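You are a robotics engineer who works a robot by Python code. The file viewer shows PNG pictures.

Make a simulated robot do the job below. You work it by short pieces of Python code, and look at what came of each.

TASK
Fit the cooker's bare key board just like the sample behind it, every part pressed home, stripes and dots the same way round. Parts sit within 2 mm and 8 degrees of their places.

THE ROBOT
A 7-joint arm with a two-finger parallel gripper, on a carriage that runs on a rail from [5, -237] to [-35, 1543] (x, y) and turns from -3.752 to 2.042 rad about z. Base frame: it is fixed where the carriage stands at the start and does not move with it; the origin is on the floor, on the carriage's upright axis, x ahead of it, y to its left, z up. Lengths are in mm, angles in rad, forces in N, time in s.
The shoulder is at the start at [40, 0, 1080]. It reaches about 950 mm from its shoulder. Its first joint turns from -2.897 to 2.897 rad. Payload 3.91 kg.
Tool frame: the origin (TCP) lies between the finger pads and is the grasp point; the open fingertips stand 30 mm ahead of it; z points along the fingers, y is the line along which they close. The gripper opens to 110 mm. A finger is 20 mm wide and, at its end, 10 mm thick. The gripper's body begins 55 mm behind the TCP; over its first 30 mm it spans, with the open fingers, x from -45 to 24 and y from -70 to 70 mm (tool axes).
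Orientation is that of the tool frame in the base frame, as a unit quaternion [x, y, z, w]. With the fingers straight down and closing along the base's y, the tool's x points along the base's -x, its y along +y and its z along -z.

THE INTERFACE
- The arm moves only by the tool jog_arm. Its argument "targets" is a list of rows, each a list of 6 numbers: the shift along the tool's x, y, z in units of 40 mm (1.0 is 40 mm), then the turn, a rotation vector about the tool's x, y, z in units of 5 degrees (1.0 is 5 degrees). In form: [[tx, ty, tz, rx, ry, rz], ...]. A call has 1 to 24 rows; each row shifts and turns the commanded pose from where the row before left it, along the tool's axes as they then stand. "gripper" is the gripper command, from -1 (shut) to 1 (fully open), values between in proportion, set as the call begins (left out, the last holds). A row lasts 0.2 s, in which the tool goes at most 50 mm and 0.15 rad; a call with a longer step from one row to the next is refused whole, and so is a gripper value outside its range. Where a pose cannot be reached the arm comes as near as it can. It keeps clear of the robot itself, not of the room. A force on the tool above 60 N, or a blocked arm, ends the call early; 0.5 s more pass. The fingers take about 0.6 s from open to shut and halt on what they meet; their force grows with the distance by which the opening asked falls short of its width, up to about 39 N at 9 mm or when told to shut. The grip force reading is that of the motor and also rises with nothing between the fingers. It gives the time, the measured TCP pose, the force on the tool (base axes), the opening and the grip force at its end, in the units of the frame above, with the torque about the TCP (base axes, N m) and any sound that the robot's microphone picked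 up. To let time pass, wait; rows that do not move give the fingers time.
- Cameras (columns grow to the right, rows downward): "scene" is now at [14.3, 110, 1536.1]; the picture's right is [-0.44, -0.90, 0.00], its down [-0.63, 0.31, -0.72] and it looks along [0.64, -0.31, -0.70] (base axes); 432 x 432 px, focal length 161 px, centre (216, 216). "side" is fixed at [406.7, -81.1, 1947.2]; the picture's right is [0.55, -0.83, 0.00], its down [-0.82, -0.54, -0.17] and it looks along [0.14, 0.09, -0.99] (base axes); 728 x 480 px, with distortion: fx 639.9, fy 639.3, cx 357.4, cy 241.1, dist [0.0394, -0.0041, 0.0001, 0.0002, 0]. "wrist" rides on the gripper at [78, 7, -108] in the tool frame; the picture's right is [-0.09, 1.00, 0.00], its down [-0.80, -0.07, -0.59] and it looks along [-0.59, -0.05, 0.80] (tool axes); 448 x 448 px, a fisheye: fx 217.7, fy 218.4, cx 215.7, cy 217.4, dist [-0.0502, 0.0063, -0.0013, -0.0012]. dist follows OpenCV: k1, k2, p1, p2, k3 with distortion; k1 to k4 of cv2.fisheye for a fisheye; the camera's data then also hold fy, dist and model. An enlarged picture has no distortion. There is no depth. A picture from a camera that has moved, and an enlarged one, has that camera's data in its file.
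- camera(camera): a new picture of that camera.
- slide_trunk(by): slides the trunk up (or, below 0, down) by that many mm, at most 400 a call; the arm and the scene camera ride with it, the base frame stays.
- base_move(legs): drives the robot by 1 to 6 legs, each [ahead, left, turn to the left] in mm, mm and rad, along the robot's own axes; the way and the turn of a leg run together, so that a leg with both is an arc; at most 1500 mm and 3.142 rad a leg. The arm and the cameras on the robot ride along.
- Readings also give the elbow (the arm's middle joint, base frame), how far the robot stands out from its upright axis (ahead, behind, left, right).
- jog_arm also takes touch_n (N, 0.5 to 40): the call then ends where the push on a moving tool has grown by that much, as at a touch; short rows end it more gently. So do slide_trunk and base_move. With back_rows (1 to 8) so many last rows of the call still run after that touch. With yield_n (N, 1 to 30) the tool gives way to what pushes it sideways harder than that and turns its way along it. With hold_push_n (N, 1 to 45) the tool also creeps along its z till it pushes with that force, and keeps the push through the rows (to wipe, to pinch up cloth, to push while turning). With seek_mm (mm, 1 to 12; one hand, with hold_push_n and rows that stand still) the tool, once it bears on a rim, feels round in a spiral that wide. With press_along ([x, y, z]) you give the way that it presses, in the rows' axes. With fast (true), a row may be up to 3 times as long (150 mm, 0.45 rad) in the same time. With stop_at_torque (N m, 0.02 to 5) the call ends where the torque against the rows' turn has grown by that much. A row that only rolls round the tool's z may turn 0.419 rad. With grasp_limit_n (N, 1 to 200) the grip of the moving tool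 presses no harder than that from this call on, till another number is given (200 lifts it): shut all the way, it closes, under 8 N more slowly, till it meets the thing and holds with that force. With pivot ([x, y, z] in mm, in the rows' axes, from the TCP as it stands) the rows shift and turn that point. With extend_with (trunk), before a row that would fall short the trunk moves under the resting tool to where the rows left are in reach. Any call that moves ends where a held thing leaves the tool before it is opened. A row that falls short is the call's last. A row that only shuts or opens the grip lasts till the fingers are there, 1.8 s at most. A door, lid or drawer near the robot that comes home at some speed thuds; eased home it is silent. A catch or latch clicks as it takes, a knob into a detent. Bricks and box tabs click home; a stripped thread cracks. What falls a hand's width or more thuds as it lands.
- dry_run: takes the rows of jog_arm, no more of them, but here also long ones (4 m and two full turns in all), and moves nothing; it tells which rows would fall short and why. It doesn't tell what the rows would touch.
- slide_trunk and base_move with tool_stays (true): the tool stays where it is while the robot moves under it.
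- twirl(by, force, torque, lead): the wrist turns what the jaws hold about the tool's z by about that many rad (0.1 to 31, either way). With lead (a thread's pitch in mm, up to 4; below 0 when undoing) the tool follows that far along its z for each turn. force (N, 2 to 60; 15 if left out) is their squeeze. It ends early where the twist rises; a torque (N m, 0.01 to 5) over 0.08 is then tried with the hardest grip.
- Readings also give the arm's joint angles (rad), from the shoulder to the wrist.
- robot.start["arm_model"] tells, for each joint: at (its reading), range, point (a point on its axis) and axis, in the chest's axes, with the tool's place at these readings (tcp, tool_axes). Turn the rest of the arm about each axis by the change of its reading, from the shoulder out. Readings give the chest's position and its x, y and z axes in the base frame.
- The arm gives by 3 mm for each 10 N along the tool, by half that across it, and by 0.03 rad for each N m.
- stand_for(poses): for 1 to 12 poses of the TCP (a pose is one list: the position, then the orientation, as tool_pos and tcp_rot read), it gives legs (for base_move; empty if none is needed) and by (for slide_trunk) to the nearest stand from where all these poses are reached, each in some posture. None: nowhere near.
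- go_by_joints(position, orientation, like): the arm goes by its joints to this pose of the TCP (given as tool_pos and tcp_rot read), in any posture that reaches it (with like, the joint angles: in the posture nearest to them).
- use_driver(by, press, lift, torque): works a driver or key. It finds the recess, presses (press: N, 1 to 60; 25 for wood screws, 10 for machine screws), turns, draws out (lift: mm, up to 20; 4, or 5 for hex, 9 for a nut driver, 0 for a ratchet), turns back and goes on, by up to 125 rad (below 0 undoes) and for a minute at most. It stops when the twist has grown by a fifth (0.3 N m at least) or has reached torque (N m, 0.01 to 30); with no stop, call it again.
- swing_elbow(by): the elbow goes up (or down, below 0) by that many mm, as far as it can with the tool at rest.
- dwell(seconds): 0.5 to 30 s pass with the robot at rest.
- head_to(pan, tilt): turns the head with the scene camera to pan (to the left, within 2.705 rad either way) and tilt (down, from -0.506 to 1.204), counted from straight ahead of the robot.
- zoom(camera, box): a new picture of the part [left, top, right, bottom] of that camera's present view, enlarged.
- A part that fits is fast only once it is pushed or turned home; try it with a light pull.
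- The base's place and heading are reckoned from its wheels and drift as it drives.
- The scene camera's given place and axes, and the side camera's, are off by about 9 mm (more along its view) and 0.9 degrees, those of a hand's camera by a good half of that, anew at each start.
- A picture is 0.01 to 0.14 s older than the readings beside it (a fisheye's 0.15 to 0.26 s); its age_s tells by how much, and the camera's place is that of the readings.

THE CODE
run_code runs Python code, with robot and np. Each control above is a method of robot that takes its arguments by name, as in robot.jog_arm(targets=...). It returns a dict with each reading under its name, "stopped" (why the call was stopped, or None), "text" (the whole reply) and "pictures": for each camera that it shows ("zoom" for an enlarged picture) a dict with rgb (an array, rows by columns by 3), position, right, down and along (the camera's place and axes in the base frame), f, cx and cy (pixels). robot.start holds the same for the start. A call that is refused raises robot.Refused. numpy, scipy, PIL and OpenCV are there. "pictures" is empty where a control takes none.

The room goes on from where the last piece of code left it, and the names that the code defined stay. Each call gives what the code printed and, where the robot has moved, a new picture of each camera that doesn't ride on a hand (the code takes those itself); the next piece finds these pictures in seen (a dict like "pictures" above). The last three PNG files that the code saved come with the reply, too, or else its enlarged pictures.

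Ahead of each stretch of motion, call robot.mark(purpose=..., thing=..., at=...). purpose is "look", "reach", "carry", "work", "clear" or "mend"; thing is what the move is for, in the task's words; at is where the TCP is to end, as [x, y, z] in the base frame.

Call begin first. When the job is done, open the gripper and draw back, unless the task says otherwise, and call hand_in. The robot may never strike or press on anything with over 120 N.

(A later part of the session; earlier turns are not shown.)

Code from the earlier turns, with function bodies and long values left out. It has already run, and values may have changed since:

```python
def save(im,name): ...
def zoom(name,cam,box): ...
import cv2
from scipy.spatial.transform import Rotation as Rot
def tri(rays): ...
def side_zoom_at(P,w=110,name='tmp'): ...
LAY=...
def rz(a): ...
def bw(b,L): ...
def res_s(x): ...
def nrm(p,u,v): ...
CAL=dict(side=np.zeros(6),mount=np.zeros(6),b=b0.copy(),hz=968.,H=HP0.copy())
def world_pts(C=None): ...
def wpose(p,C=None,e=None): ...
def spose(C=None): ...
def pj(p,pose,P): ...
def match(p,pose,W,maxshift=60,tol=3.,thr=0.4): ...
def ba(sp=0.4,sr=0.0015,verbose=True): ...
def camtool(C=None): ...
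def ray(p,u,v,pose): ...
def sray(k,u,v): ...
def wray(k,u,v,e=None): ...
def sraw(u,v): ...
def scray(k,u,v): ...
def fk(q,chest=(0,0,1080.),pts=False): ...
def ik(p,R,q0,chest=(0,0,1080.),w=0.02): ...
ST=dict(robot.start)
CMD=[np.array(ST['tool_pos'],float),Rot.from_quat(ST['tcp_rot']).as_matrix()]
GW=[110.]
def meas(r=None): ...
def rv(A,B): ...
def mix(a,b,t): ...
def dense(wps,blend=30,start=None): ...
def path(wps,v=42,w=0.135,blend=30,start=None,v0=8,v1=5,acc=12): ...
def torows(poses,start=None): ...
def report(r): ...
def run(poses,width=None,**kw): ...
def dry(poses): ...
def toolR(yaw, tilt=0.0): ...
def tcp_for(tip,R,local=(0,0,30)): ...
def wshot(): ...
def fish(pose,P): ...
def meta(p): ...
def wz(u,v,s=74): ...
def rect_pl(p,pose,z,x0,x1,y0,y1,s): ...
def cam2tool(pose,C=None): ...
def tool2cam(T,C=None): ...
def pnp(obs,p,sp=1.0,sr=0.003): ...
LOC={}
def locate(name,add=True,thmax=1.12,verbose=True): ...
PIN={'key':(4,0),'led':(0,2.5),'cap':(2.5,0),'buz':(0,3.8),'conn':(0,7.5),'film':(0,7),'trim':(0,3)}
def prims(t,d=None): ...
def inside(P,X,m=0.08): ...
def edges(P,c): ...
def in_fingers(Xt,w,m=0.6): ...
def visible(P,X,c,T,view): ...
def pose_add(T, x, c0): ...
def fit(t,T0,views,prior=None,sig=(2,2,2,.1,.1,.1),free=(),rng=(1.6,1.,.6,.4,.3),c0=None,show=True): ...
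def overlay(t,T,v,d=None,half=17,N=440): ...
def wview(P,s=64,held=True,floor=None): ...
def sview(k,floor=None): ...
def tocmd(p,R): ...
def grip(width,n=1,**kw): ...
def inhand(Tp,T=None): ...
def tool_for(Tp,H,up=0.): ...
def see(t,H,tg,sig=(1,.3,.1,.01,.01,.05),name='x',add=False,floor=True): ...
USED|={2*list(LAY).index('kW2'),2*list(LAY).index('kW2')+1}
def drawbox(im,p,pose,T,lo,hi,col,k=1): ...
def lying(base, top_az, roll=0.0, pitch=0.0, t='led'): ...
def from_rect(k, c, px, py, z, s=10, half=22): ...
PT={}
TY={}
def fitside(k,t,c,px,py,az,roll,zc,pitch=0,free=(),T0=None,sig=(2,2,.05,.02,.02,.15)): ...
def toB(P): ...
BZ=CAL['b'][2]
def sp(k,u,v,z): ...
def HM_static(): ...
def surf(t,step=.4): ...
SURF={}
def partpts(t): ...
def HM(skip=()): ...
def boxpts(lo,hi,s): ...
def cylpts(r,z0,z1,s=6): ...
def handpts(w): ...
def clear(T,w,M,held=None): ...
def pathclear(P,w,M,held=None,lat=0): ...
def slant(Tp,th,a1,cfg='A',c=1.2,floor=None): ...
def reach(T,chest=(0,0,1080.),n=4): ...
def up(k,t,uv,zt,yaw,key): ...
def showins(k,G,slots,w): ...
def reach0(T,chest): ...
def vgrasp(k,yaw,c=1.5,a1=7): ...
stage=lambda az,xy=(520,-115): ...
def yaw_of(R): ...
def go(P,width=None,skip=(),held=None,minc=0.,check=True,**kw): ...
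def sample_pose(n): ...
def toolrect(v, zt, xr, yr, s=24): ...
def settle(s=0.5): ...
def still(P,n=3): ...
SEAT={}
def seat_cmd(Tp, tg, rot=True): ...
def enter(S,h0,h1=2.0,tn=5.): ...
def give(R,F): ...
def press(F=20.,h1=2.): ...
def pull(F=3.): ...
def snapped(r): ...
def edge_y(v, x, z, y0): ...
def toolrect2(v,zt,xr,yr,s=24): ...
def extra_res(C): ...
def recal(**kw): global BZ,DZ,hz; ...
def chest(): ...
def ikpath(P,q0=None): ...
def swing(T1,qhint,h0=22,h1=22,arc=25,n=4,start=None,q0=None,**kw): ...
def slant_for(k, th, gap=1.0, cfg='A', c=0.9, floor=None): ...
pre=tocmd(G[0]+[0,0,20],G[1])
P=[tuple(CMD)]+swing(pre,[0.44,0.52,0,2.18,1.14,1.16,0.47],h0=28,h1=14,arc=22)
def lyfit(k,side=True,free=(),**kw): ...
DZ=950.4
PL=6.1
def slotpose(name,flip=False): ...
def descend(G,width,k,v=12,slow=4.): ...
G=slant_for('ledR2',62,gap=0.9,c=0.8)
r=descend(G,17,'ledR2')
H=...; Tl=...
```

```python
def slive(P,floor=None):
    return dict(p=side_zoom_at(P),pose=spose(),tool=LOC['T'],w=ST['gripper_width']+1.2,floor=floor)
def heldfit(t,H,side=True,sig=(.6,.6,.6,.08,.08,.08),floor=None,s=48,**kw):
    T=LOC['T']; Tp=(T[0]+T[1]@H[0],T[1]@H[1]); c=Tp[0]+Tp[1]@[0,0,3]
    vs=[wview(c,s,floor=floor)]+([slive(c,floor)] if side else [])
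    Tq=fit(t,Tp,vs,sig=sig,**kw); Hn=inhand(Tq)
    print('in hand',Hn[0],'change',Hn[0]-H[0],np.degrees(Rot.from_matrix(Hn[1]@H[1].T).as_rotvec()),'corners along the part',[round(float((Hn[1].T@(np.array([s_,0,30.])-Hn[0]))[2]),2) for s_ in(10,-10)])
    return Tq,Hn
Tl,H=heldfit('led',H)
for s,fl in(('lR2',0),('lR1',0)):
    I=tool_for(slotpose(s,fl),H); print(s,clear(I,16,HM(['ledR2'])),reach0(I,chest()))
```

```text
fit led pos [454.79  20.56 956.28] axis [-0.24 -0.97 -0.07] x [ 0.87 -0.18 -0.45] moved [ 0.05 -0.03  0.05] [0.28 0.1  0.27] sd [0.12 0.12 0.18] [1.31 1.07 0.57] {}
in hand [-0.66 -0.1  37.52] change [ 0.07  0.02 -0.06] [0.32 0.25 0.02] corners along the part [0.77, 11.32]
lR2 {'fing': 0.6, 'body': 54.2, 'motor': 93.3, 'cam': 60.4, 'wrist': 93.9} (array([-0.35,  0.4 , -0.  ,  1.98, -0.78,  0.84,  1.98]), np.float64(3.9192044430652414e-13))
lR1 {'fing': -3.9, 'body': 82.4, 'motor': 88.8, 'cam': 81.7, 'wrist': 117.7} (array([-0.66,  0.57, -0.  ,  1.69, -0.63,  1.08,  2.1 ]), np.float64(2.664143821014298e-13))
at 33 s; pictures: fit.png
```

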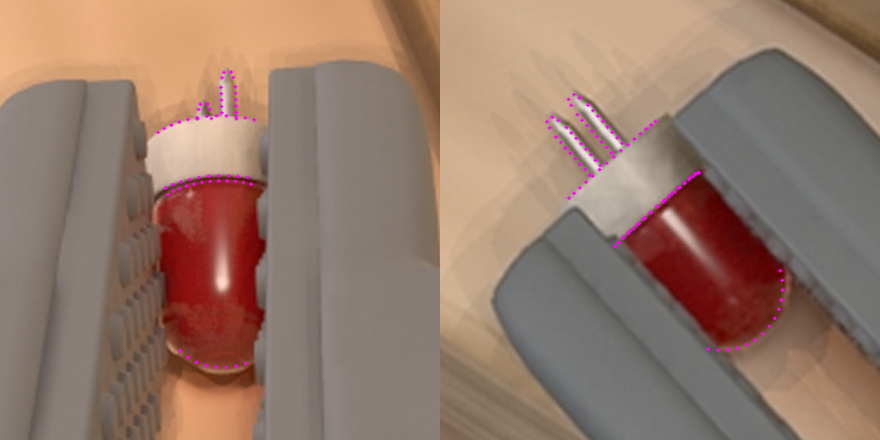

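```python
def carry(k,slot,flip,H,qhint=None,h0=30,h1=16,arc=22,hover=8.5,do=True,thing=None,**kw):
    tg=slotpose(slot,flip); I=tool_for(tg,H); hov=tocmd(*tool_for(tg,H,hover))
    if qhint is None: qhint=reach0(hov,chest())[0]
    P=swing(hov,qhint,h0=h0,h1=h1,arc=arc,**kw)
    if not do: print(len(P),pathclear(P,ST['gripper_width'],HM([k]),(TY[k],H))); dry(P); return tg
    robot.mark(purpose='carry',thing=thing or k,at=list(map(float,I[0])))
    go(still(P),skip=[k],held=(TY[k],H)); return tg
def totarget(Tp,tg,t):
    tips=lambda T:np.array([T[0]+T[1]@[s*PIN[t][0],s*PIN[t][1],-PL] for s in(-1,1)]) if t in PIN else T[0][None]
    print('tips to target',(tips(tg)-tips(Tp)).round(2).tolist(),'turn',np.degrees(Rot.from_matrix(tg[1]@Tp[1].T).as_rotvec()))
tg=carry('ledR2','lR2',0,H,thing='red LED')
T=locate('hovR2'); Tl,H2=heldfit('led',H,sig=(.3,.3,.3,.03,.03,.03)); totarget(Tl,tg,'led')
```

```text
to q [-0.34  0.36  0.01  1.96 -0.74  0.88  1.93] err 0.0
path err 0.0 max step [0.07 0.04 0.02 0.08 0.13 0.09 0.13] end [-0.4   0.39 -0.06  1.97 -0.74  0.84  1.94]
rows 22 clear {'fing': (4.7, 0.0), 'body': (20.9, 0.0), 'motor': (12.0, 0.0), 'cam': (66.0, 18.7), 'wrist': (39.4, 0.0), 'part': (3.3, 18.7)}
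t 37.1 pos [ 523.2   61.2 1012.5] d_cmd [ 0.42  1.74 -1.33] [-0.04 -0.15  0.09] F [0.7, 0.1, 1.4] w 8.2 38.8 q [-0.41  0.39 -0.08  1.98 -0.74  0.83  1.94] chest [-0.7, -0.5, 1079.1] 
    mean force: [0.24, -0.22, -0.16] | joints allow a turn about the tool's z of: [2.618, -5.236]
hovR2 holes 29 rms 0.23 e [ 1.06  0.2  -1.28] [0.03 0.12 0.04] sd [0.03 0.01 0.03] | true-cmd [-0.19  0.92 -0.04] [-0.14 -0.14  0.05]
fit led pos [532.42  42.26 982.08] axis [ 0.   -0.02  1.  ] x [ 1.    0.02 -0.  ] moved [ 0.22 -0.28 -0.23] [ 0.96  0.46 -0.01] sd [0.09 0.07 0.08] [0.66 0.56 1.36] {}
in hand [-0.7  -0.02 37.81] change [-0.04  0.07  0.29] [-0.04  1.07  0.04] corners along the part [0.75, 11.61]
tips to target [[-2.03, -1.2, -7.83], [-2.02, -1.2, -7.91]] turn [-0.93 -0.18 -0.04]
at 37 s; pictures: scene, side, fit.png
```

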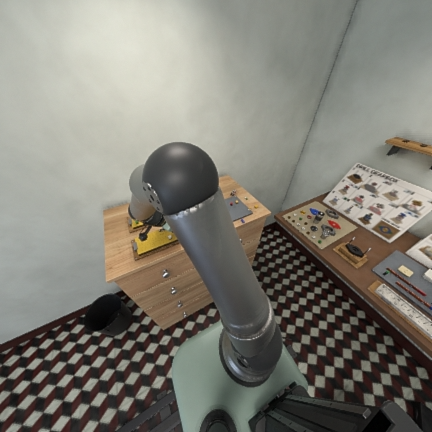

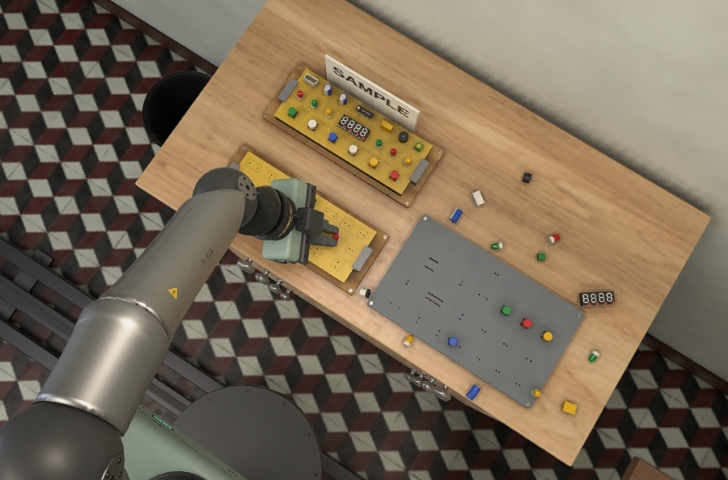

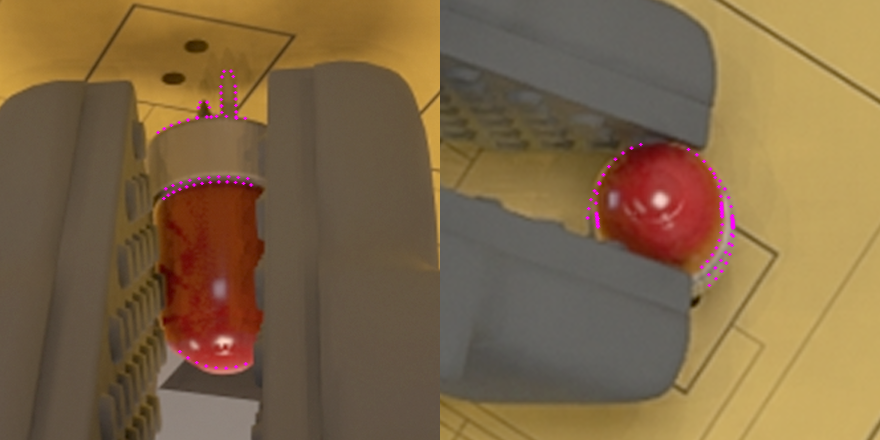

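```python
def enter(S,h0,h1=2.4,tn=5.):
    SEAT['S']=S; big=np.linalg.norm((S[0]-CMD[0])[:2])>.8
    zs=np.r_[[h0] if big else [],h0-.3,np.linspace(h0-1.1,h1,max(2,int((h0-h1)/1.6)+1))]
    return run([(S[0]+[0,0,z],S[1]) for z in zs],touch_n=tn)
def pull(F=4.):
    S=SEAT['S']; a=CMD[0].copy(); b=S[0]+give(S[1],[0,0,F])+[0,0,.2]
    return run([(a+(b-a)*t,S[1]) for t in(.6,1,1,1)])
def insert(k,slot,tg,Tp,F=19,thing=None,side=True):
    t=TY[k]; H=inhand(Tp); S=seat_cmd(Tp,tg)
    robot.mark(purpose='work',thing='press the %s home'%(thing or k),at=list(map(float,S[0])))
    r=enter(S,Tp[0][2]-tg[0][2]); ok=False
    if not r['stopped']:
        r=press(F); ok=snapped(r)
        if ok: pull()
    locate('x',add=False); Tq,Hn=heldfit(t,H,side=side,floor=BZ+.3,sig=(.5,.5,.5,.04,.04,.04)); totarget(Tq,tg,t)
    if ok:
        PT[k]=tg; DONE[slot]=k
        if slot in LAY: USED.update({2*list(LAY).index(slot),2*list(LAY).index(slot)+1})
    return Tq,Hn
DONE={'kW2':'keyW1','ic':'ic'}
Tq,Hn=insert('ledR2','lR2',tg,Tl,thing='red LED')
```

```text
t 38.6 pos [ 520.5   60.7 1009.1] d_cmd [-0.15  1.82  1.07] [ 0.05 -0.4   0.26] F [-0.7, 0.2, 2.9] w 8.1 39.2 q [-0.42  0.39 -0.08  1.99 -0.76  0.83  1.97] chest [-0.8, -0.5, 1079.2] 
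    joints allow a turn about the tool's z of: [2.618, -5.236]
t 39.7 pos [ 520.9   60.  1004.2] d_cmd [-0.44  2.41  4.19] [ 0.15 -0.59  0.43] F [0.1, 3.3, 13.6] w 8.1 39.3 q [-0.4   0.4  -0.06  2.   -0.79  0.81  2.  ] chest [-1.8, 1.5, 1081.5] 
    joints allow a turn about the tool's z of: [2.618, -5.236] | heard: snap
t 40.6 pos [ 521.1   59.7 1004.6] d_cmd [ 0.59  0.54 -2.36] [ 0.34 -0.19  0.15] F [2.1, 2.2, -3.8] w 8.1 39.4 q [-0.4   0.4  -0.06  2.   -0.78  0.82  1.98] chest [0.6, -0.3, 1080.3] 
    mean force: [1.73, 1.54, -3.83] | joints allow a turn about the tool's z of: [2.618, -5.236]
x holes 25 rms 0.21 e [-0.17  0.43 -0.15] [-0.06  0.01  0.09] sd [0.03 0.01 0.03] | true-cmd [-0.35 -0.18 -1.51] [ 0.44 -0.22  0.18]
fit led pos [530.07  40.69 973.87] axis [ 0.01 -0.02  1.  ] x [ 1.    0.02 -0.01] moved [ 0.05 -0.07 -0.03] [0.57 0.88 0.01] sd [0.11 0.07 0.09] [0.83 1.17 2.29] {}
in hand [-0.64 -0.1  37.81] change [ 0.06 -0.07 -0.01] [ 0.42  0.92 -0.27] corners along the part [0.57, 11.7]
tips to target [[0.39, 0.35, 0.39], [0.4, 0.35, 0.29]] turn [-1.15 -0.8  -0.12]
at 41 s; pictures: scene, side, fit.png
```

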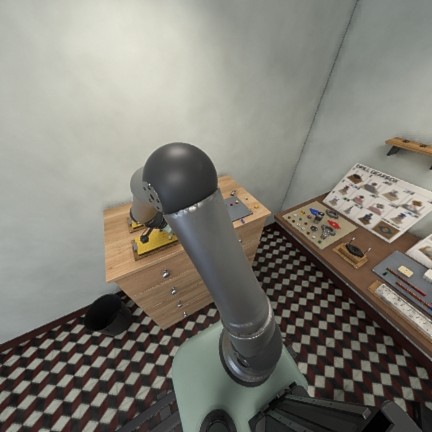

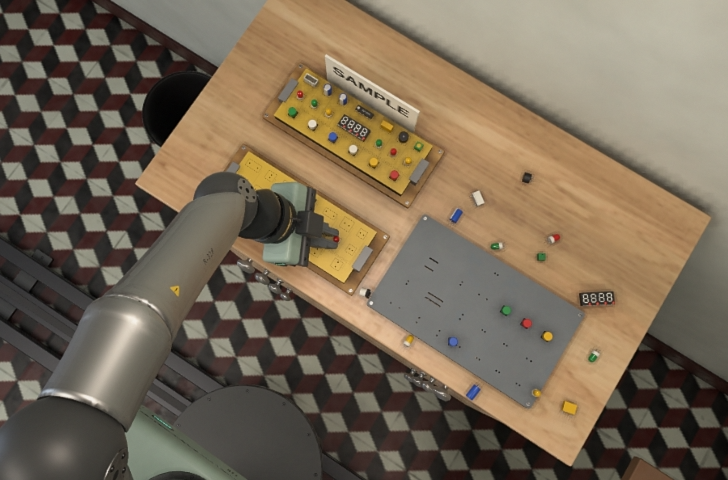

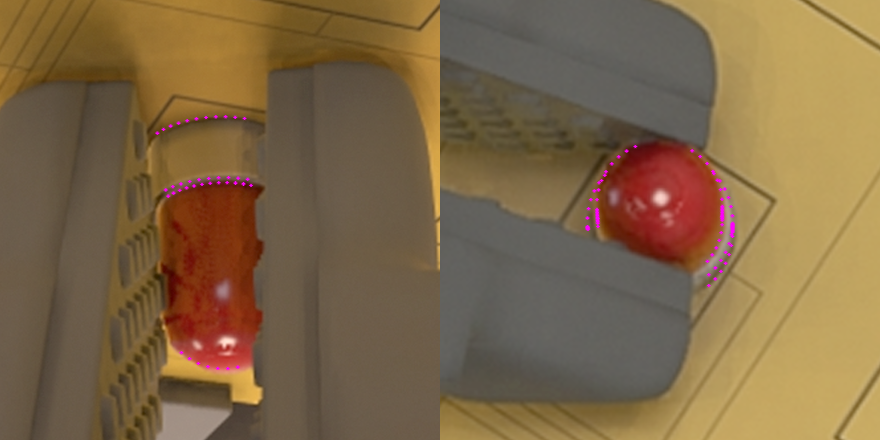

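```python
def slotpose(name,flip=False):
    c={'ic':(31.95,0),'disp':(1.0,0)}.get(name) or LAY[name][0]
    return bw(CAL['b'],c)[0],rz(CAL['b'][3]+np.pi*flip)
def unload():
    # forget the load in the offset between true and commanded pose
    LOC['cmd']=(LOC['T'][0]+[0.9,0.1,0.],LOC['T'][1])
unload()
PT['cap2'][0][2]=DZ+6; G=slant_for('cap2',60,gap=4,c=1.2); pre=tocmd(G[0]+[0,0,22],G[1])
P=[tuple(CMD)]+swing(pre,[0.69,0.43,-0.16,2.45,2.22,0.91,0.3],h0=32,h1=14,arc=30)
print(pathclear(P,18,HM(['ledR2'])),len(P)); dry(P)
Q,_=ikpath(P); print(Q[::3])
H=inhand(PT['cap2'],G)
for s in('capA','capB'):
    I=tool_for(slotpose(s,0),H); print(s,clear(I,18,HM(['cap2'])),reach0(I,chest()))
```

```text
a1 14.0
to q [ 0.7   0.31 -0.16  2.44  2.13  0.83  0.42] err 0.0
path err 0.0 max step [0.08 0.03 0.01 0.06 0.2  0.06 0.12] end [ 0.72  0.35 -0.13  2.45  2.17  0.85  0.36]
{'fing': (1.9, 0.0), 'body': (54.7, 0.0), 'motor': (94.3, 0.0), 'cam': (59.4, 0.0), 'wrist': (93.7, 0.0)} 26
dry: every row is in reach
[[-0.4   0.4  -0.06  1.99 -0.77  0.83  1.98]
 [-0.29  0.34 -0.03  1.91 -0.55  0.94  1.78]
 [-0.05  0.36 -0.01  1.78 -0.17  1.1   1.53]
 [ 0.18  0.38 -0.02  1.74  0.16  1.19  1.38]
 [ 0.39  0.38 -0.04  1.8   0.46  1.19  1.27]
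 [ 0.57  0.36 -0.07  1.93  0.78  1.11  1.14]
 [ 0.7   0.32 -0.09  2.12  1.14  0.99  0.97]
 [ 0.76  0.29 -0.11  2.31  1.62  0.85  0.7 ]
 [ 0.72  0.32 -0.13  2.44  2.13  0.83  0.4 ]]
capA {'fing': 3.5, 'body': 93.6, 'motor': 104.8, 'cam': 29.5, 'wrist': 77.6} (array([-0.28,  0.89,  0.  ,  1.08,  0.13,  1.68, -2.89]), np.float64(3.807643059651766e-13))
capB {'fing': 3.5, 'body': 93.6, 'motor': 101.4, 'cam': 29.5, 'wrist': 77.6} (array([-0.24,  0.86,  0.  ,  1.13,  0.11,  1.66, -2.93]), np.float64(5.424791081629318e-07))
at 41 s; pictures: scene, side
```

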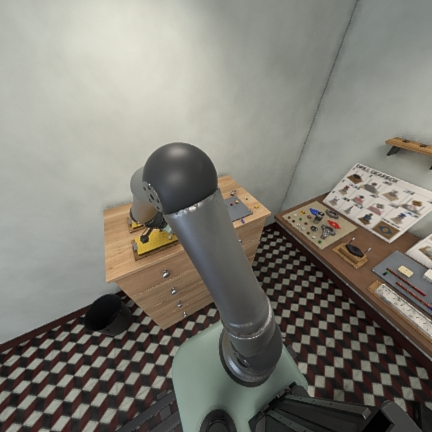

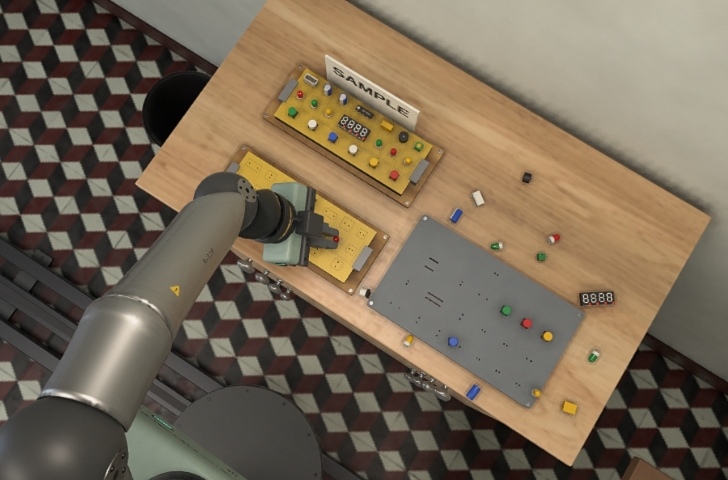

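```python
def run(poses,width=None,**kw):
    n=len(poses); cuts=([n%24] if n%24 else [])+[24]*(n//24); i=0
    for c in cuts:
        a=dict(kw)
        if width is not None: a['gripper']=float(np.clip(width/55-1,-1,1)); GW[0]=width
        r=robot.jog_arm(targets=torows(poses[i:i+c]),**a); ST.clear(); ST.update(r); i+=c
        CMD[:]=poses[i-1]; report(r)
        if r['stopped']: CMD[:]=meas(r); break
    return r
def report(r):
    p,R=meas(r); ex=[l for l in r['text'].split('\n') if not l.startswith(('clock','tool_pos','tcp_rot','ft_force','torque','gripper_width','finger_force','joint angles','elbow','trunk travel','robot x','stands out','chest','head pan','joints allow'))]
    print('t %.1f'%r['clock'],'d_cmd',np.round(p-CMD[0],1),'F',r['ft_force'],'w',r['gripper_width'],'q',np.round(r['joint angles'],2),'STOP '+str(r['stopped']) if r['stopped'] else '',' | '.join(ex))
def still(P,n=3): return list(P)
_go=go
def go(P,**kw):
    r=_go(P,**kw)
    if not r['stopped']: settle()
    return r
_path=path
def path(wps,v=45,w=0.146,**kw): return _path(wps,v=v,w=w,**kw)
P=[tuple(CMD)]+swing(pre,[0.69,0.43,-0.16,2.45,2.22,0.91,0.3],h0=32,h1=14,arc=30)
robot.mark(purpose='reach',thing='blue capacitor at the front edge',at=list(map(float,G[0])))
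go(P,width=19,skip=['ledR2'])
T=locate('overC2'); Tc=lyfit('cap2')
```

```text
to q [ 0.7   0.31 -0.16  2.44  2.13  0.83  0.42] err 0.0
path err 0.0 max step [0.09 0.03 0.01 0.07 0.21 0.06 0.12] end [ 0.72  0.35 -0.13  2.45  2.17  0.85  0.36]
rows 25 clear {'fing': (1.9, 0.0), 'body': (54.7, 0.0), 'motor': (94.3, 0.0), 'cam': (59.4, 0.0), 'wrist': (93.7, 0.0)}
t 41.6 d_cmd [ 0.6  0.5 -2.3] F [-0.3, -0.5, -0.9] w 19.1 q [-0.4   0.4  -0.06  1.99 -0.77  0.82  1.98]  mean force: [0.33, 0.56, 0.06]
t 46.9 d_cmd [ 0.8 -0.7 -1.2] F [0.8, 0.6, 0.0] w 19.1 q [ 0.74  0.35 -0.11  2.44  2.17  0.85  0.36]  
overC2 holes 34 rms 0.16 e [ 1.14 -0.72  0.17] [ 0.01 -0.08 -0.04] sd [0.06 0.04 0.07] | true-cmd [-1.16 -0.62 -1.12] [0.18 0.1  0.01]
fit cap pos [ 466.51 -259.54  956.33] axis [-1.    0.07 -0.05] x [-0.05  0.02  1.  ] moved [ 0.23 -0.01 -0.63] [-0.56 -3.04  0.42] sd [0.05 0.05 0.17] [1.29 0.5  0.27] {}
at 47 s; pictures: scene, side, fit.png
```

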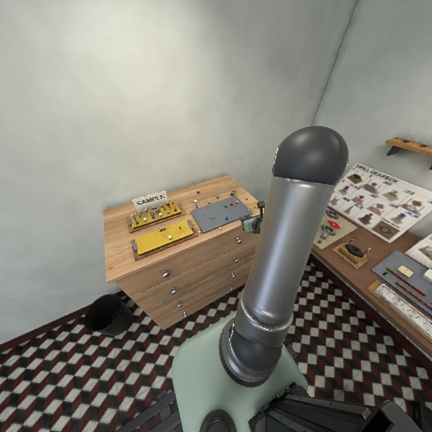

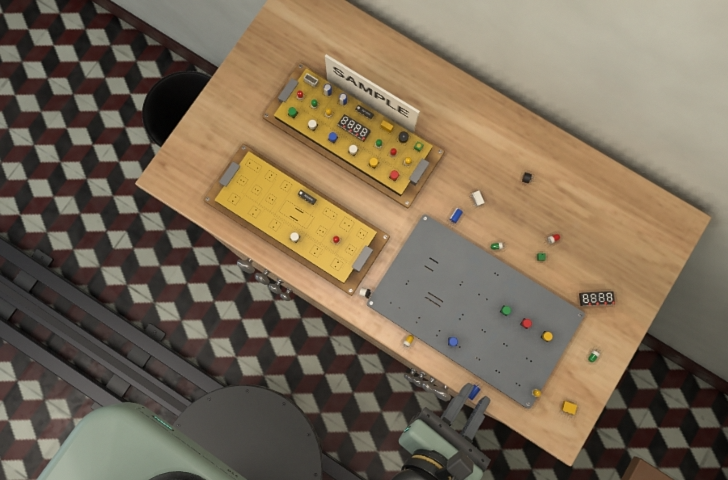

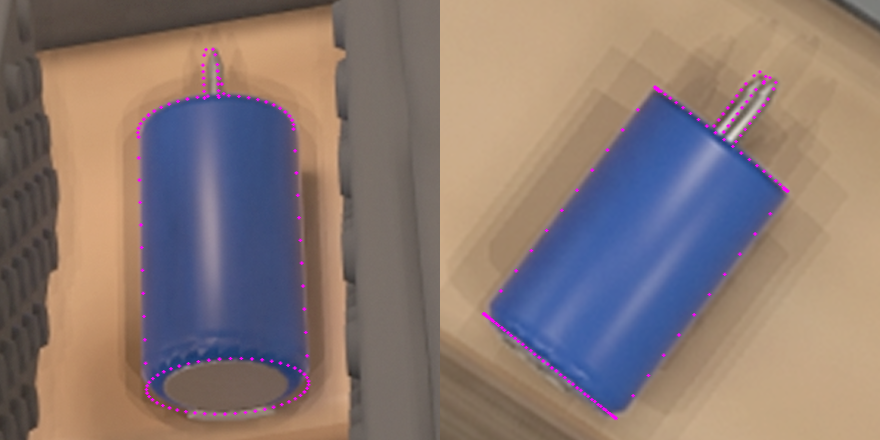

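```python
flat=lambda zc:(lambda T:[T[1][2,2]/0.003,(T[0][2]-zc)/0.1])
Tc=lyfit('cap2',prior=flat(DZ+6.05),free=('h',),show=False); PT['cap2']=Tc
G=slant_for('cap2',60,gap=3.5,c=1.2)
r=descend(G,19,'cap2')
if not r['stopped']:
    grip(0); T=locate('gripC2'); H=inhand(PT['cap2']); H=(H[0]*[1,0,1],H[1])
    Tc,H=heldfit('cap',H,prior=lambda T:[T[1][2,2]/0.01])
```

```text
fit cap pos [ 466.25 -259.51  956.4 ] axis [-1.    0.08 -0.  ] x [0.   0.01 1.  ] moved [-0.04  0.06 -0.  ] [-0.39  0.01  0.24] sd [0.06 0.05 0.09] [1.25 0.19 0.25] {'h': 20.69}
a1 13.5
clear at grasp {'fing': 1.2, 'body': 125.0, 'motor': 988.3, 'cam': 218.4, 'wrist': 1013.7}
t 48.9 d_cmd [ 0.9  0.1 -0.6] F [0.2, -0.3, 0.0] w 19.1 q [ 0.73  0.42 -0.12  2.44  2.22  0.89  0.3 ]  
t 49.5 d_cmd [ 0.9 -0.1 -0.7] F [-0.7, -0.2, 0.5] w 10.3 q [ 0.74  0.42 -0.12  2.44  2.21  0.89  0.3 ]  mean force: [-0.34, 0.21, 0.08]
gripC2 holes 33 rms 0.13 e [ 1.07 -1.76  0.05] [-0.    0.01  0.05] sd [0.05 0.04 0.07] | true-cmd [-1.51 -0.63 -0.34] [0.34 0.16 0.3 ]
fit cap pos [ 466.31 -259.5   956.43] axis [-1.    0.09 -0.  ] x [0.   0.06 1.  ] moved [ 0.05 -0.08  0.02] [-2.55  0.2  -0.57] sd [0.07 0.11 0.17] [1.18 0.48 0.53] {}
in hand [ 0.51  0.18 40.02] change [0.05 0.18 0.03] [-1.78 -0.01 -1.93] corners along the part [3.91, 13.94]
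at 49 s; pictures: scene, side, fit.png
```

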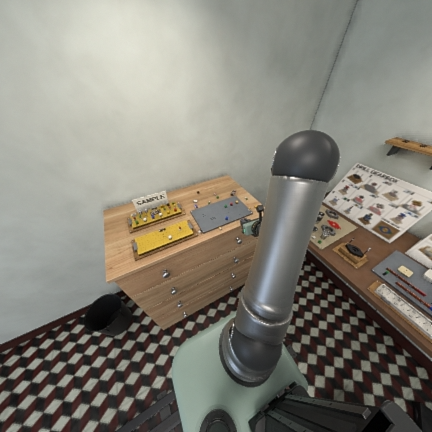

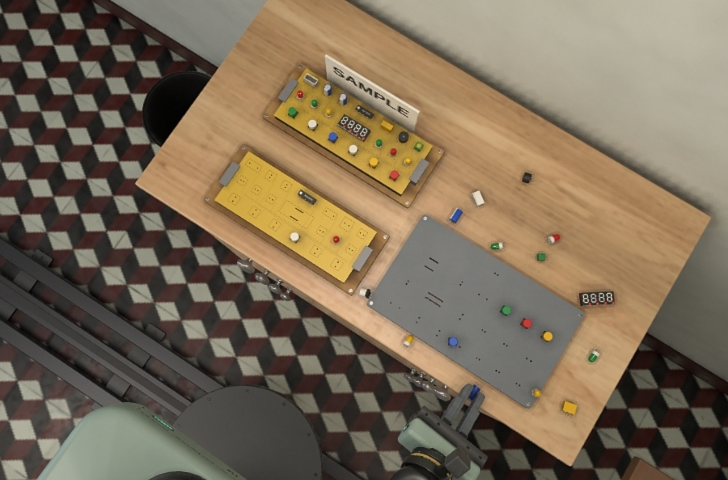

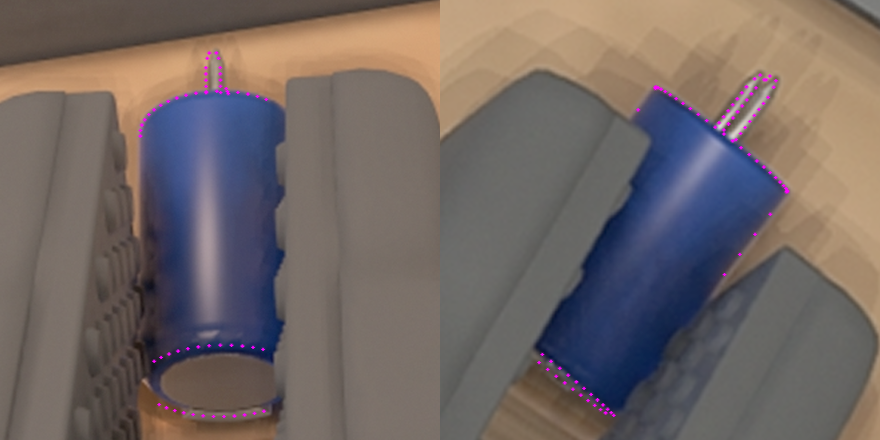

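```python
tg=carry('cap2','capA',0,H,qhint=[-0.28,0.89,0,1.08,0.13,1.68,-2.89],h0=34,h1=16,arc=30,thing='blue capacitor')
T=locate('hovC2'); Tc,H2=heldfit('cap',H,sig=(.3,.3,.3,.02,.02,.02)); totarget(Tc,tg,'cap')
```

```text
to q [-0.27  0.86  0.    1.06  0.16  1.72 -2.85] err 0.0
path err 0.0 max step [0.04 0.04 0.02 0.05 0.07 0.05 0.09] end [-0.07  0.91  0.41  1.08 -0.09  1.68 -2.68]
rows 43 clear {'fing': (6.4, 0.0), 'body': (54.3, 15.7), 'motor': (68.4, 18.0), 'cam': (33.9, 42.7), 'wrist': (86.4, 42.7), 'part': (4.5, 42.7)}
t 53.8 d_cmd [-0.2 -0.5 -0.7] F [-0.1, 1.1, -0.6] w 10.2 q [ 0.64  0.48  0.01  2.04  1.18  1.3  -1.08]  
t 58.9 d_cmd [ 1.   0.6 -1. ] F [0.4, -0.1, -0.2] w 10.6 q [-0.05  0.92  0.45  1.08 -0.12  1.68 -2.66]  
hovC2 holes 23 rms 0.16 e [-0.22 -0.4  -0.07] [ 0.13  0.   -0.05] sd [0.06 0.08 0.08] | true-cmd [-0.43  0.38 -0.68] [ 0.11  0.11 -0.07]
fit cap pos [558.59 184.75 982.05] axis [-0.02  0.01  1.  ] x [1.   0.01 0.02] moved [ 0.02  0.02 -0.01] [-0.26 -0.99 -0.04] sd [0.25 0.14 0.16] [0.56 0.64 1.08] {}
in hand [ 0.69  0.19 39.92] change [ 0.18  0.02 -0.1 ] [-0.17  1.    0.13] corners along the part [3.68, 14.02]
tips to target [[-1.43, -0.93, -8.09], [-1.43, -0.89, -8.18]] turn [0.49 1.04 0.4 ]
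at 59 s; pictures: scene, side, fit.png
```

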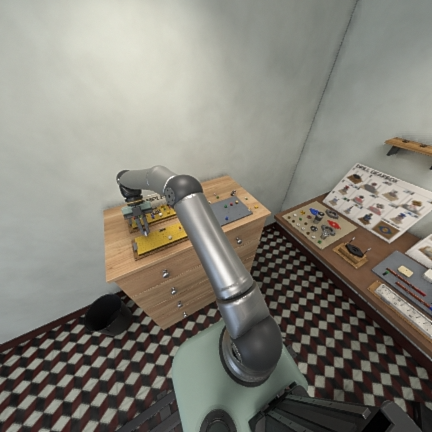

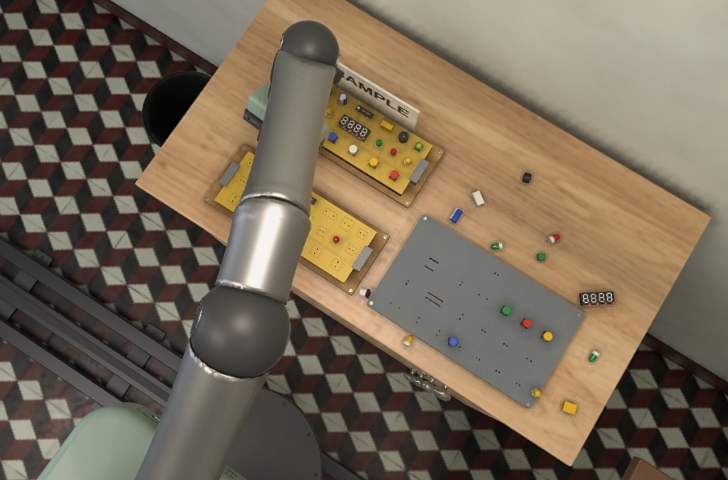

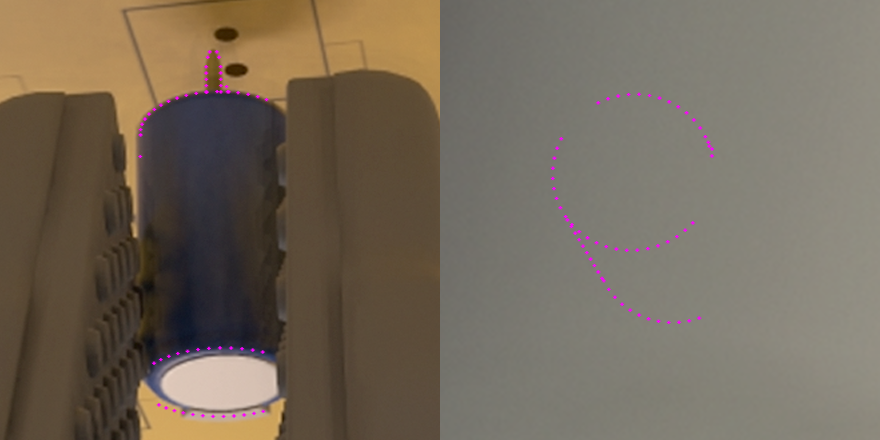

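```python
def held(H): T=LOC['T']; return T[0]+T[1]@H[0],T[1]@H[1]
Tc=held(H); totarget(Tc,tg,'cap')
Tq,Hn=insert('cap2','capA',tg,Tc,thing='blue capacitor',side=False)
```

```text
tips to target [[-1.12, -0.98, -8.13], [-1.12, -0.95, -8.14]] turn [0.23 0.05 0.36]
t 61.0 d_cmd [0.2 1.1 3.8] F [0.7, 0.7, 0.3] w 10.6 q [-0.05  0.92  0.45  1.08 -0.12  1.68 -2.67] STOP stopped in row 5: the force on the tool changed by as much as was asked; the commanded pose now lies on the row's line, as far along as the tool got stopped in row 5: the force on the tool changed by as much as was asked; the commanded pose now lies on the row's line, as far along as the tool got
x holes 21 rms 0.10 e [ 1.21 -0.44 -0.86] [ 0.1  -0.08 -0.03] sd [0.06 0.08 0.08] | true-cmd [-0.59 -0.94  0.58] [-0.04  0.12 -0.09]
fit cap pos [557.62 183.44 981.25] axis [-0.04 -0.01  1.  ] x [1.   0.02 0.04] moved [-0.09 -0.19 -0.13] [ 0.94 -2.   -0.38] sd [0.41 0.15 0.25] [0.63 0.71 2.09] {}
in hand [ 0.81  0.18 39.99] change [ 0.3   0.01 -0.03] [ 1.06  1.96 -0.2 ] corners along the part [3.58, 14.2]
tips to target [[-0.58, 0.25, -7.25], [-0.57, 0.28, -7.44]] turn [-0.77  2.08  0.27]
at 61 s; pictures: scene, side, fit.png
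```

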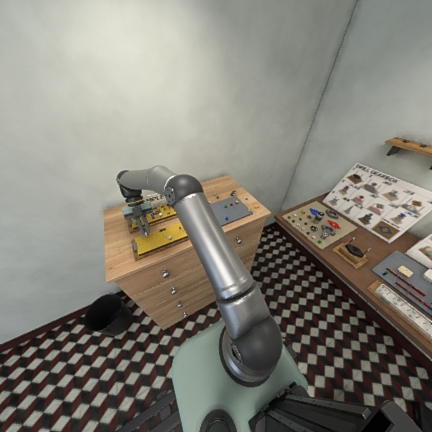

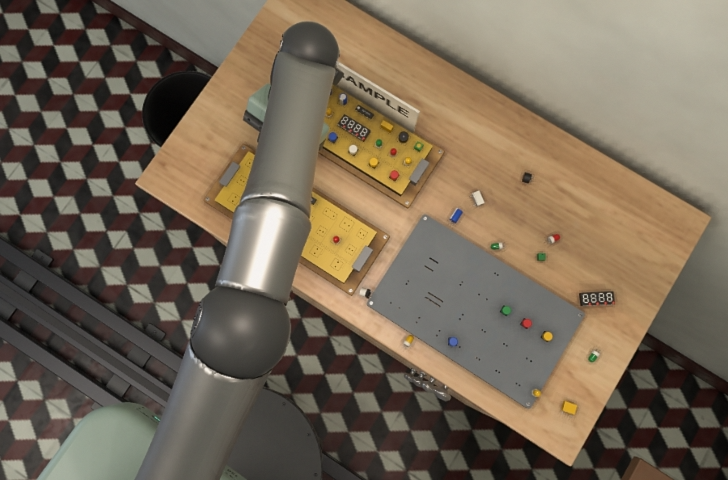

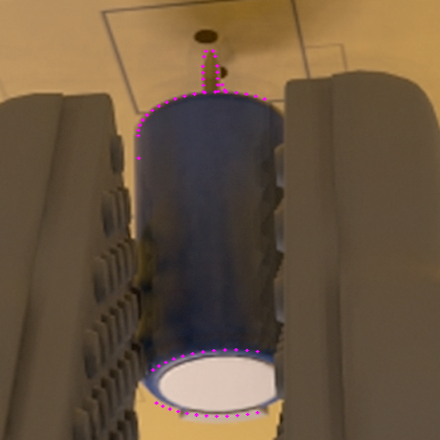

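```python
S=SEAT['S']; CMD[:]=[np.array([S[0][0],S[0][1],CMD[0][2]]),S[1]]
settle(); locate('x',add=False); Tc=held(H); totarget(Tc,tg,'cap')
def pinview(t,Tp,tg=None,s=36,half=9,N=720):
    c=Tp[0]+Tp[1]@[0,0,-4]; v=wview(c,s); p=v['p']; cc=pj(p,v['pose'],c)[0]; k=N/(2*half*p['f']/np.linalg.norm(c-v['pose'][0]))
    A=np.array([[k,0,N/2-k*(cc[0]-.5)-.5],[0,k,N/2-k*(cc[1]-.5)-.5]]); im=cv2.warpAffine(p['rgb'],A,(N,N),flags=cv2.INTER_CUBIC); im=(255*(im/255.)**.7).astype(np.uint8)
    def dot(P,col):
        for a in (pj(p,v['pose'],P)-cc)*k+N/2-.5: cv2.circle(im,(int(a[0]*16),int(a[1]*16)),30,col,-1,cv2.LINE_AA,4)
    for s_ in(-1,1):
        dot([Tp[0]+Tp[1]@[s_*PIN[t][0],s_*PIN[t][1],z] for z in(-PL,-4,-2,0)],(255,0,255))
        if tg is not None: dot([tg[0]+tg[1]@[s_*PIN[t][0],s_*PIN[t][1],0]],(0,255,255))
    return im
save(pinview('cap',Tc,tg),'a.png')
```

```text
x holes 21 rms 0.11 e [ 1.11 -1.12 -0.88] [ 0.07 -0.07 -0.07] sd [0.06 0.08 0.08] | true-cmd [-0.51  0.15  0.57] [-0.   -0.07  0.05]
tips to target [[-0.05, 0.35, -7.42], [-0.05, 0.34, -7.43]] turn [ 0.11  0.18 -0.12]
at 61 s; pictures: scene, side, a.png
```

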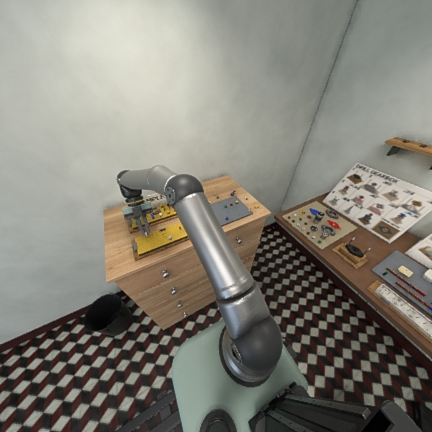

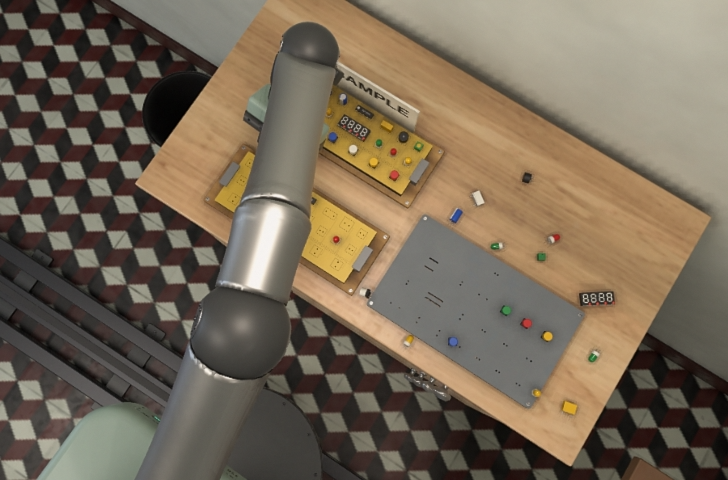

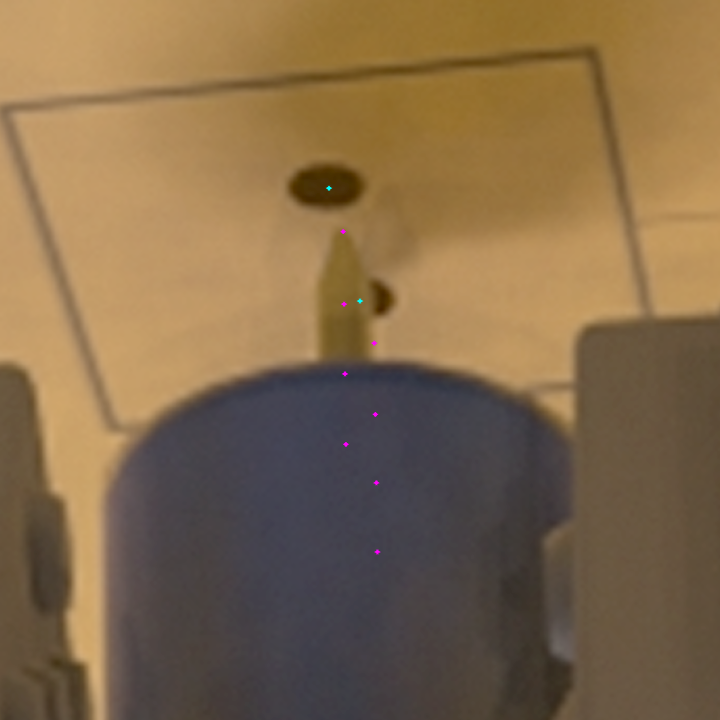

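```python
Tc2=(Tc[0]+[0.2,-0.05,0],Tc[1]); S=seat_cmd(Tc2,tg,rot=False)
r=enter(S,Tc[0][2]-tg[0][2]); ok=False
if not r['stopped']:
    r=press(19); ok=snapped(r)
    if ok: pull()
else: CMD[:]=[np.array([S[0][0],S[0][1],CMD[0][2]]),S[1]]; settle()
locate('x',add=False); Tc=held(H); totarget(Tc,tg,'cap'); save(pinview('cap',Tc,tg,N=480),'a.png')
```

```text
t 62.9 d_cmd [ 0.9 -0.1  4.7] F [0.3, 0.8, -0.8] w 10.6 q [-0.05  0.92  0.45  1.08 -0.12  1.68 -2.67] STOP stopped in row 5: the force on the tool changed by as much as was asked; the commanded pose now lies on the row's line, as far along as the tool got stopped in row 5: the force on the tool changed by as much as was asked; the commanded pose now lies on the row's line, as far along as the tool got
x holes 21 rms 0.19 e [ 0.66 -1.11  0.11] [ 0.06 -0.04  0.07] sd [0.06 0.08 0.08] | true-cmd [-0.33 -0.08  0.19] [-0.12  0.    0.12]
tips to target [[0.05, 0.31, -6.77], [0.05, 0.3, -6.78]] turn [ 0.23  0.11 -0.19]
at 63 s; pictures: scene, side, a.png
```

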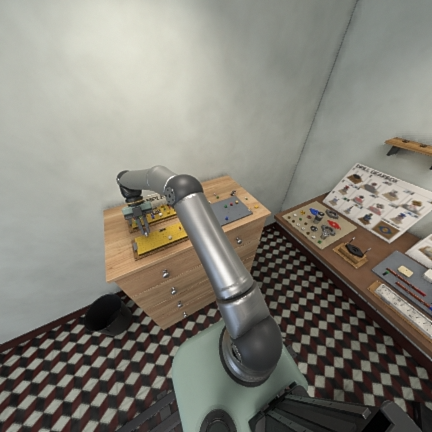

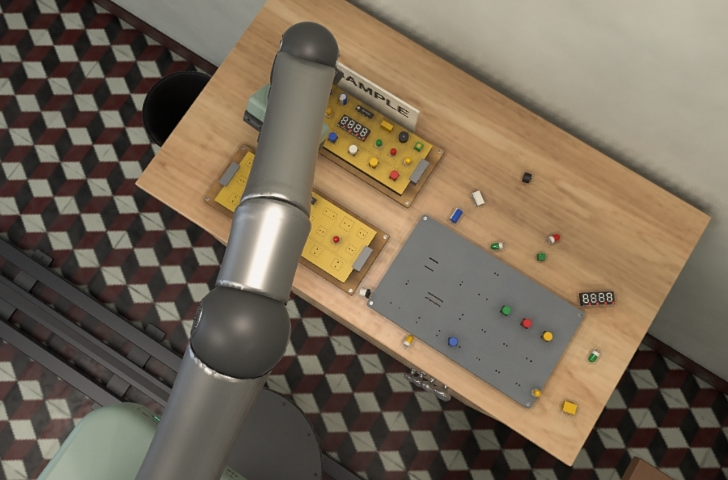

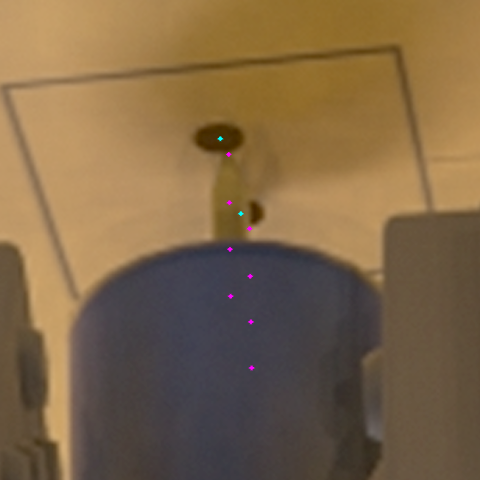

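```python
def seek(F=16,mm=1.5):
    pa=[float(x) for x in CMD[1].T@np.array([0,0,-1.])]
    r=robot.jog_arm(targets=[[0]*6]*3,hold_push_n=F,seek_mm=mm,press_along=pa); ST.clear(); ST.update(r); report(r); return r
r=seek()
settle(); locate('x',add=False); Tc=held(H); totarget(Tc,tg,'cap'); print(ST['ft_force'])
Tq,Hn=heldfit('cap',H,side=False,floor=BZ+.3)
```

```text
t 80.4 d_cmd [ 0.3  0.3 -2.8] F [-2.8, 2.2, 8.0] w 10.6 q [-0.04  0.94  0.47  1.07 -0.15  1.7  -2.69]  mean force: [0.13, 1.22, 7.81] | the tool went since the first touch: [0.2, 0.5, -1.4]
x holes 20 rms 0.09 e [ 0.48 -0.7  -0.03] [ 0.16  0.02 -0.04] sd [0.05 0.07 0.08] | true-cmd [ 0.11  0.24 -2.05] [0.23 0.48 1.97]
tips to target [[-0.03, 0.45, -4.71], [-0.02, 0.27, -4.68]] turn [-0.12 -0.37 -2.03]
[-3.3, 2.3, 9.1]
fit cap pos [557.57 183.42 978.37] axis [-0.03 -0.03  1.  ] x [1.   0.06 0.04] moved [-0.19 -0.29 -0.25] [ 1.62 -2.33  0.18] sd [0.47 0.15 0.26] [0.71 0.73 3.48] {}
in hand [ 0.84  0.17 40.11] change [ 0.33 -0.01  0.09] [ 1.3   2.32 -1.02] corners along the part [3.61, 14.34]
at 81 s; pictures: scene, side, fit.png
```

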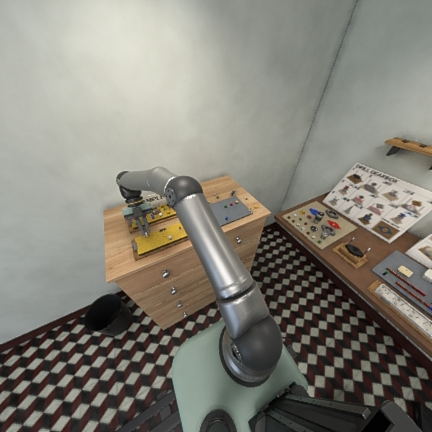

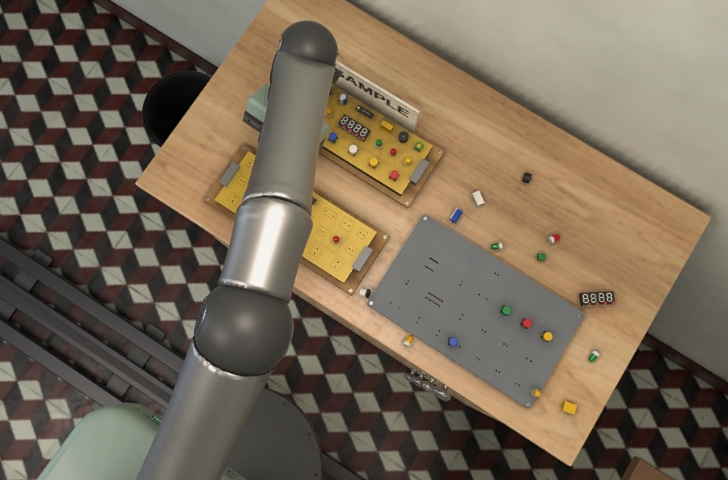

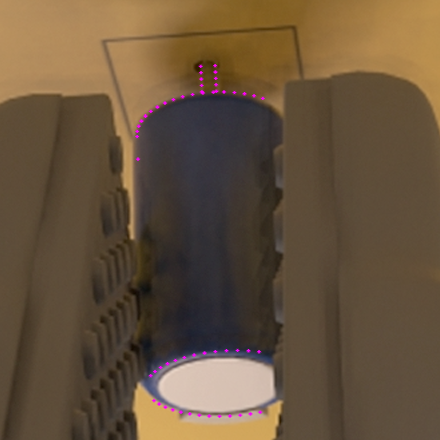

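```python
print(ST['text'])
r_=(Tc[0]+[0,0,-5]-LOC['T'][0])/1000; print(r_*1000,np.cross(r_,ST['ft_force']))
a=pinview('cap',Tc,tg,s=30,half=7,N=600)
z=zoom('t','scene',[115,185,187,257]); save(np.hstack([a,cv2.resize(z['rgb'],(600,600),interpolation=cv2.INTER_CUBIC)]),'a.png')
```

```text
clock: 80.9
tool_pos: [577.5, 183.0, 1012.6]
tcp_rot: [0.965, 0.0, -0.263, -0.008]
ft_force: [-3.3, 2.3, 9.1]
mean force: [-3.18, 1.39, 8.72]
torque: [0.09, 0.33, 0.03]
gripper_width: 10.6
finger_force: 39.1
joint angles: [-0.042, 0.935, 0.473, 1.066, -0.148, 1.693, -2.691]
elbow: [365.8, 33.0, 1280.9]
trunk travel left (down, up): [-526.0, 64.0]
robot x, y, heading: [-1.2, -1.0, -0.002]
stands out: [746.0, 209.0, 1755.0, 449.0]
chest position: [-0.9, 0.2, 1081.4]
chest axes: [[1.0, 0.0001, 0.0006], [-0.0001, 1.0, 0.0], [-0.0006, 0.0, 1.0]]
head pan, tilt: [-0.456, 0.773]
[-19.87   0.51 -39.74] [ 0.1   0.31 -0.04]
at 81 s; pictures: a.png
```

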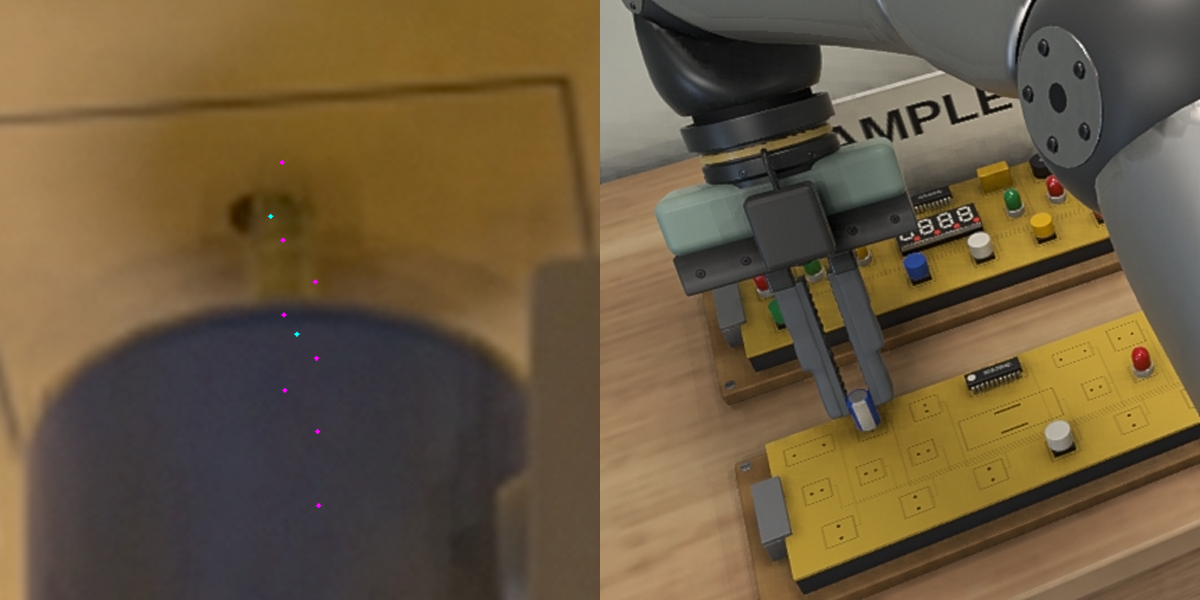

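```python
def partrect(v,Tp,zp,half=8,s=36):
    # plane z=zp of the part; up = part +x, left = part +y
    n=int(2*half*s); jj,ii=np.meshgrid(np.arange(n)+.5,np.arange(n)+.5); p=v['p']
    q=(np.stack([half-ii/s,half-jj/s,np.full(ii.shape,float(zp))],-1)@Tp[1].T+Tp[0]-v['pose'][0])@v['pose'][1]
    im=cv2.remap(p['rgb'],(p['f']*q[...,0]/q[...,2]+p['cx']-.5).astype(np.float32),(p['f']*q[...,1]/q[...,2]+p['cy']-.5).astype(np.float32),cv2.INTER_CUBIC)
    im=(255*(im/255.)**.7).astype(np.uint8); c=n//2
    cv2.line(im,(c,0),(c,n),(0,255,255),1);cv2.line(im,(0,c),(n,c),(0,255,255),1);cv2.circle(im,(c,c),int(6*s),(255,0,255),1,cv2.LINE_AA); return im
v=wview(Tc[0]+[0,0,18],36)
save(np.hstack([partrect(v,Tc,21.),partrect(wview(Tc[0],36),Tc,0.)]),'a.png')
```

```text
at 81 s; pictures: a.png
```

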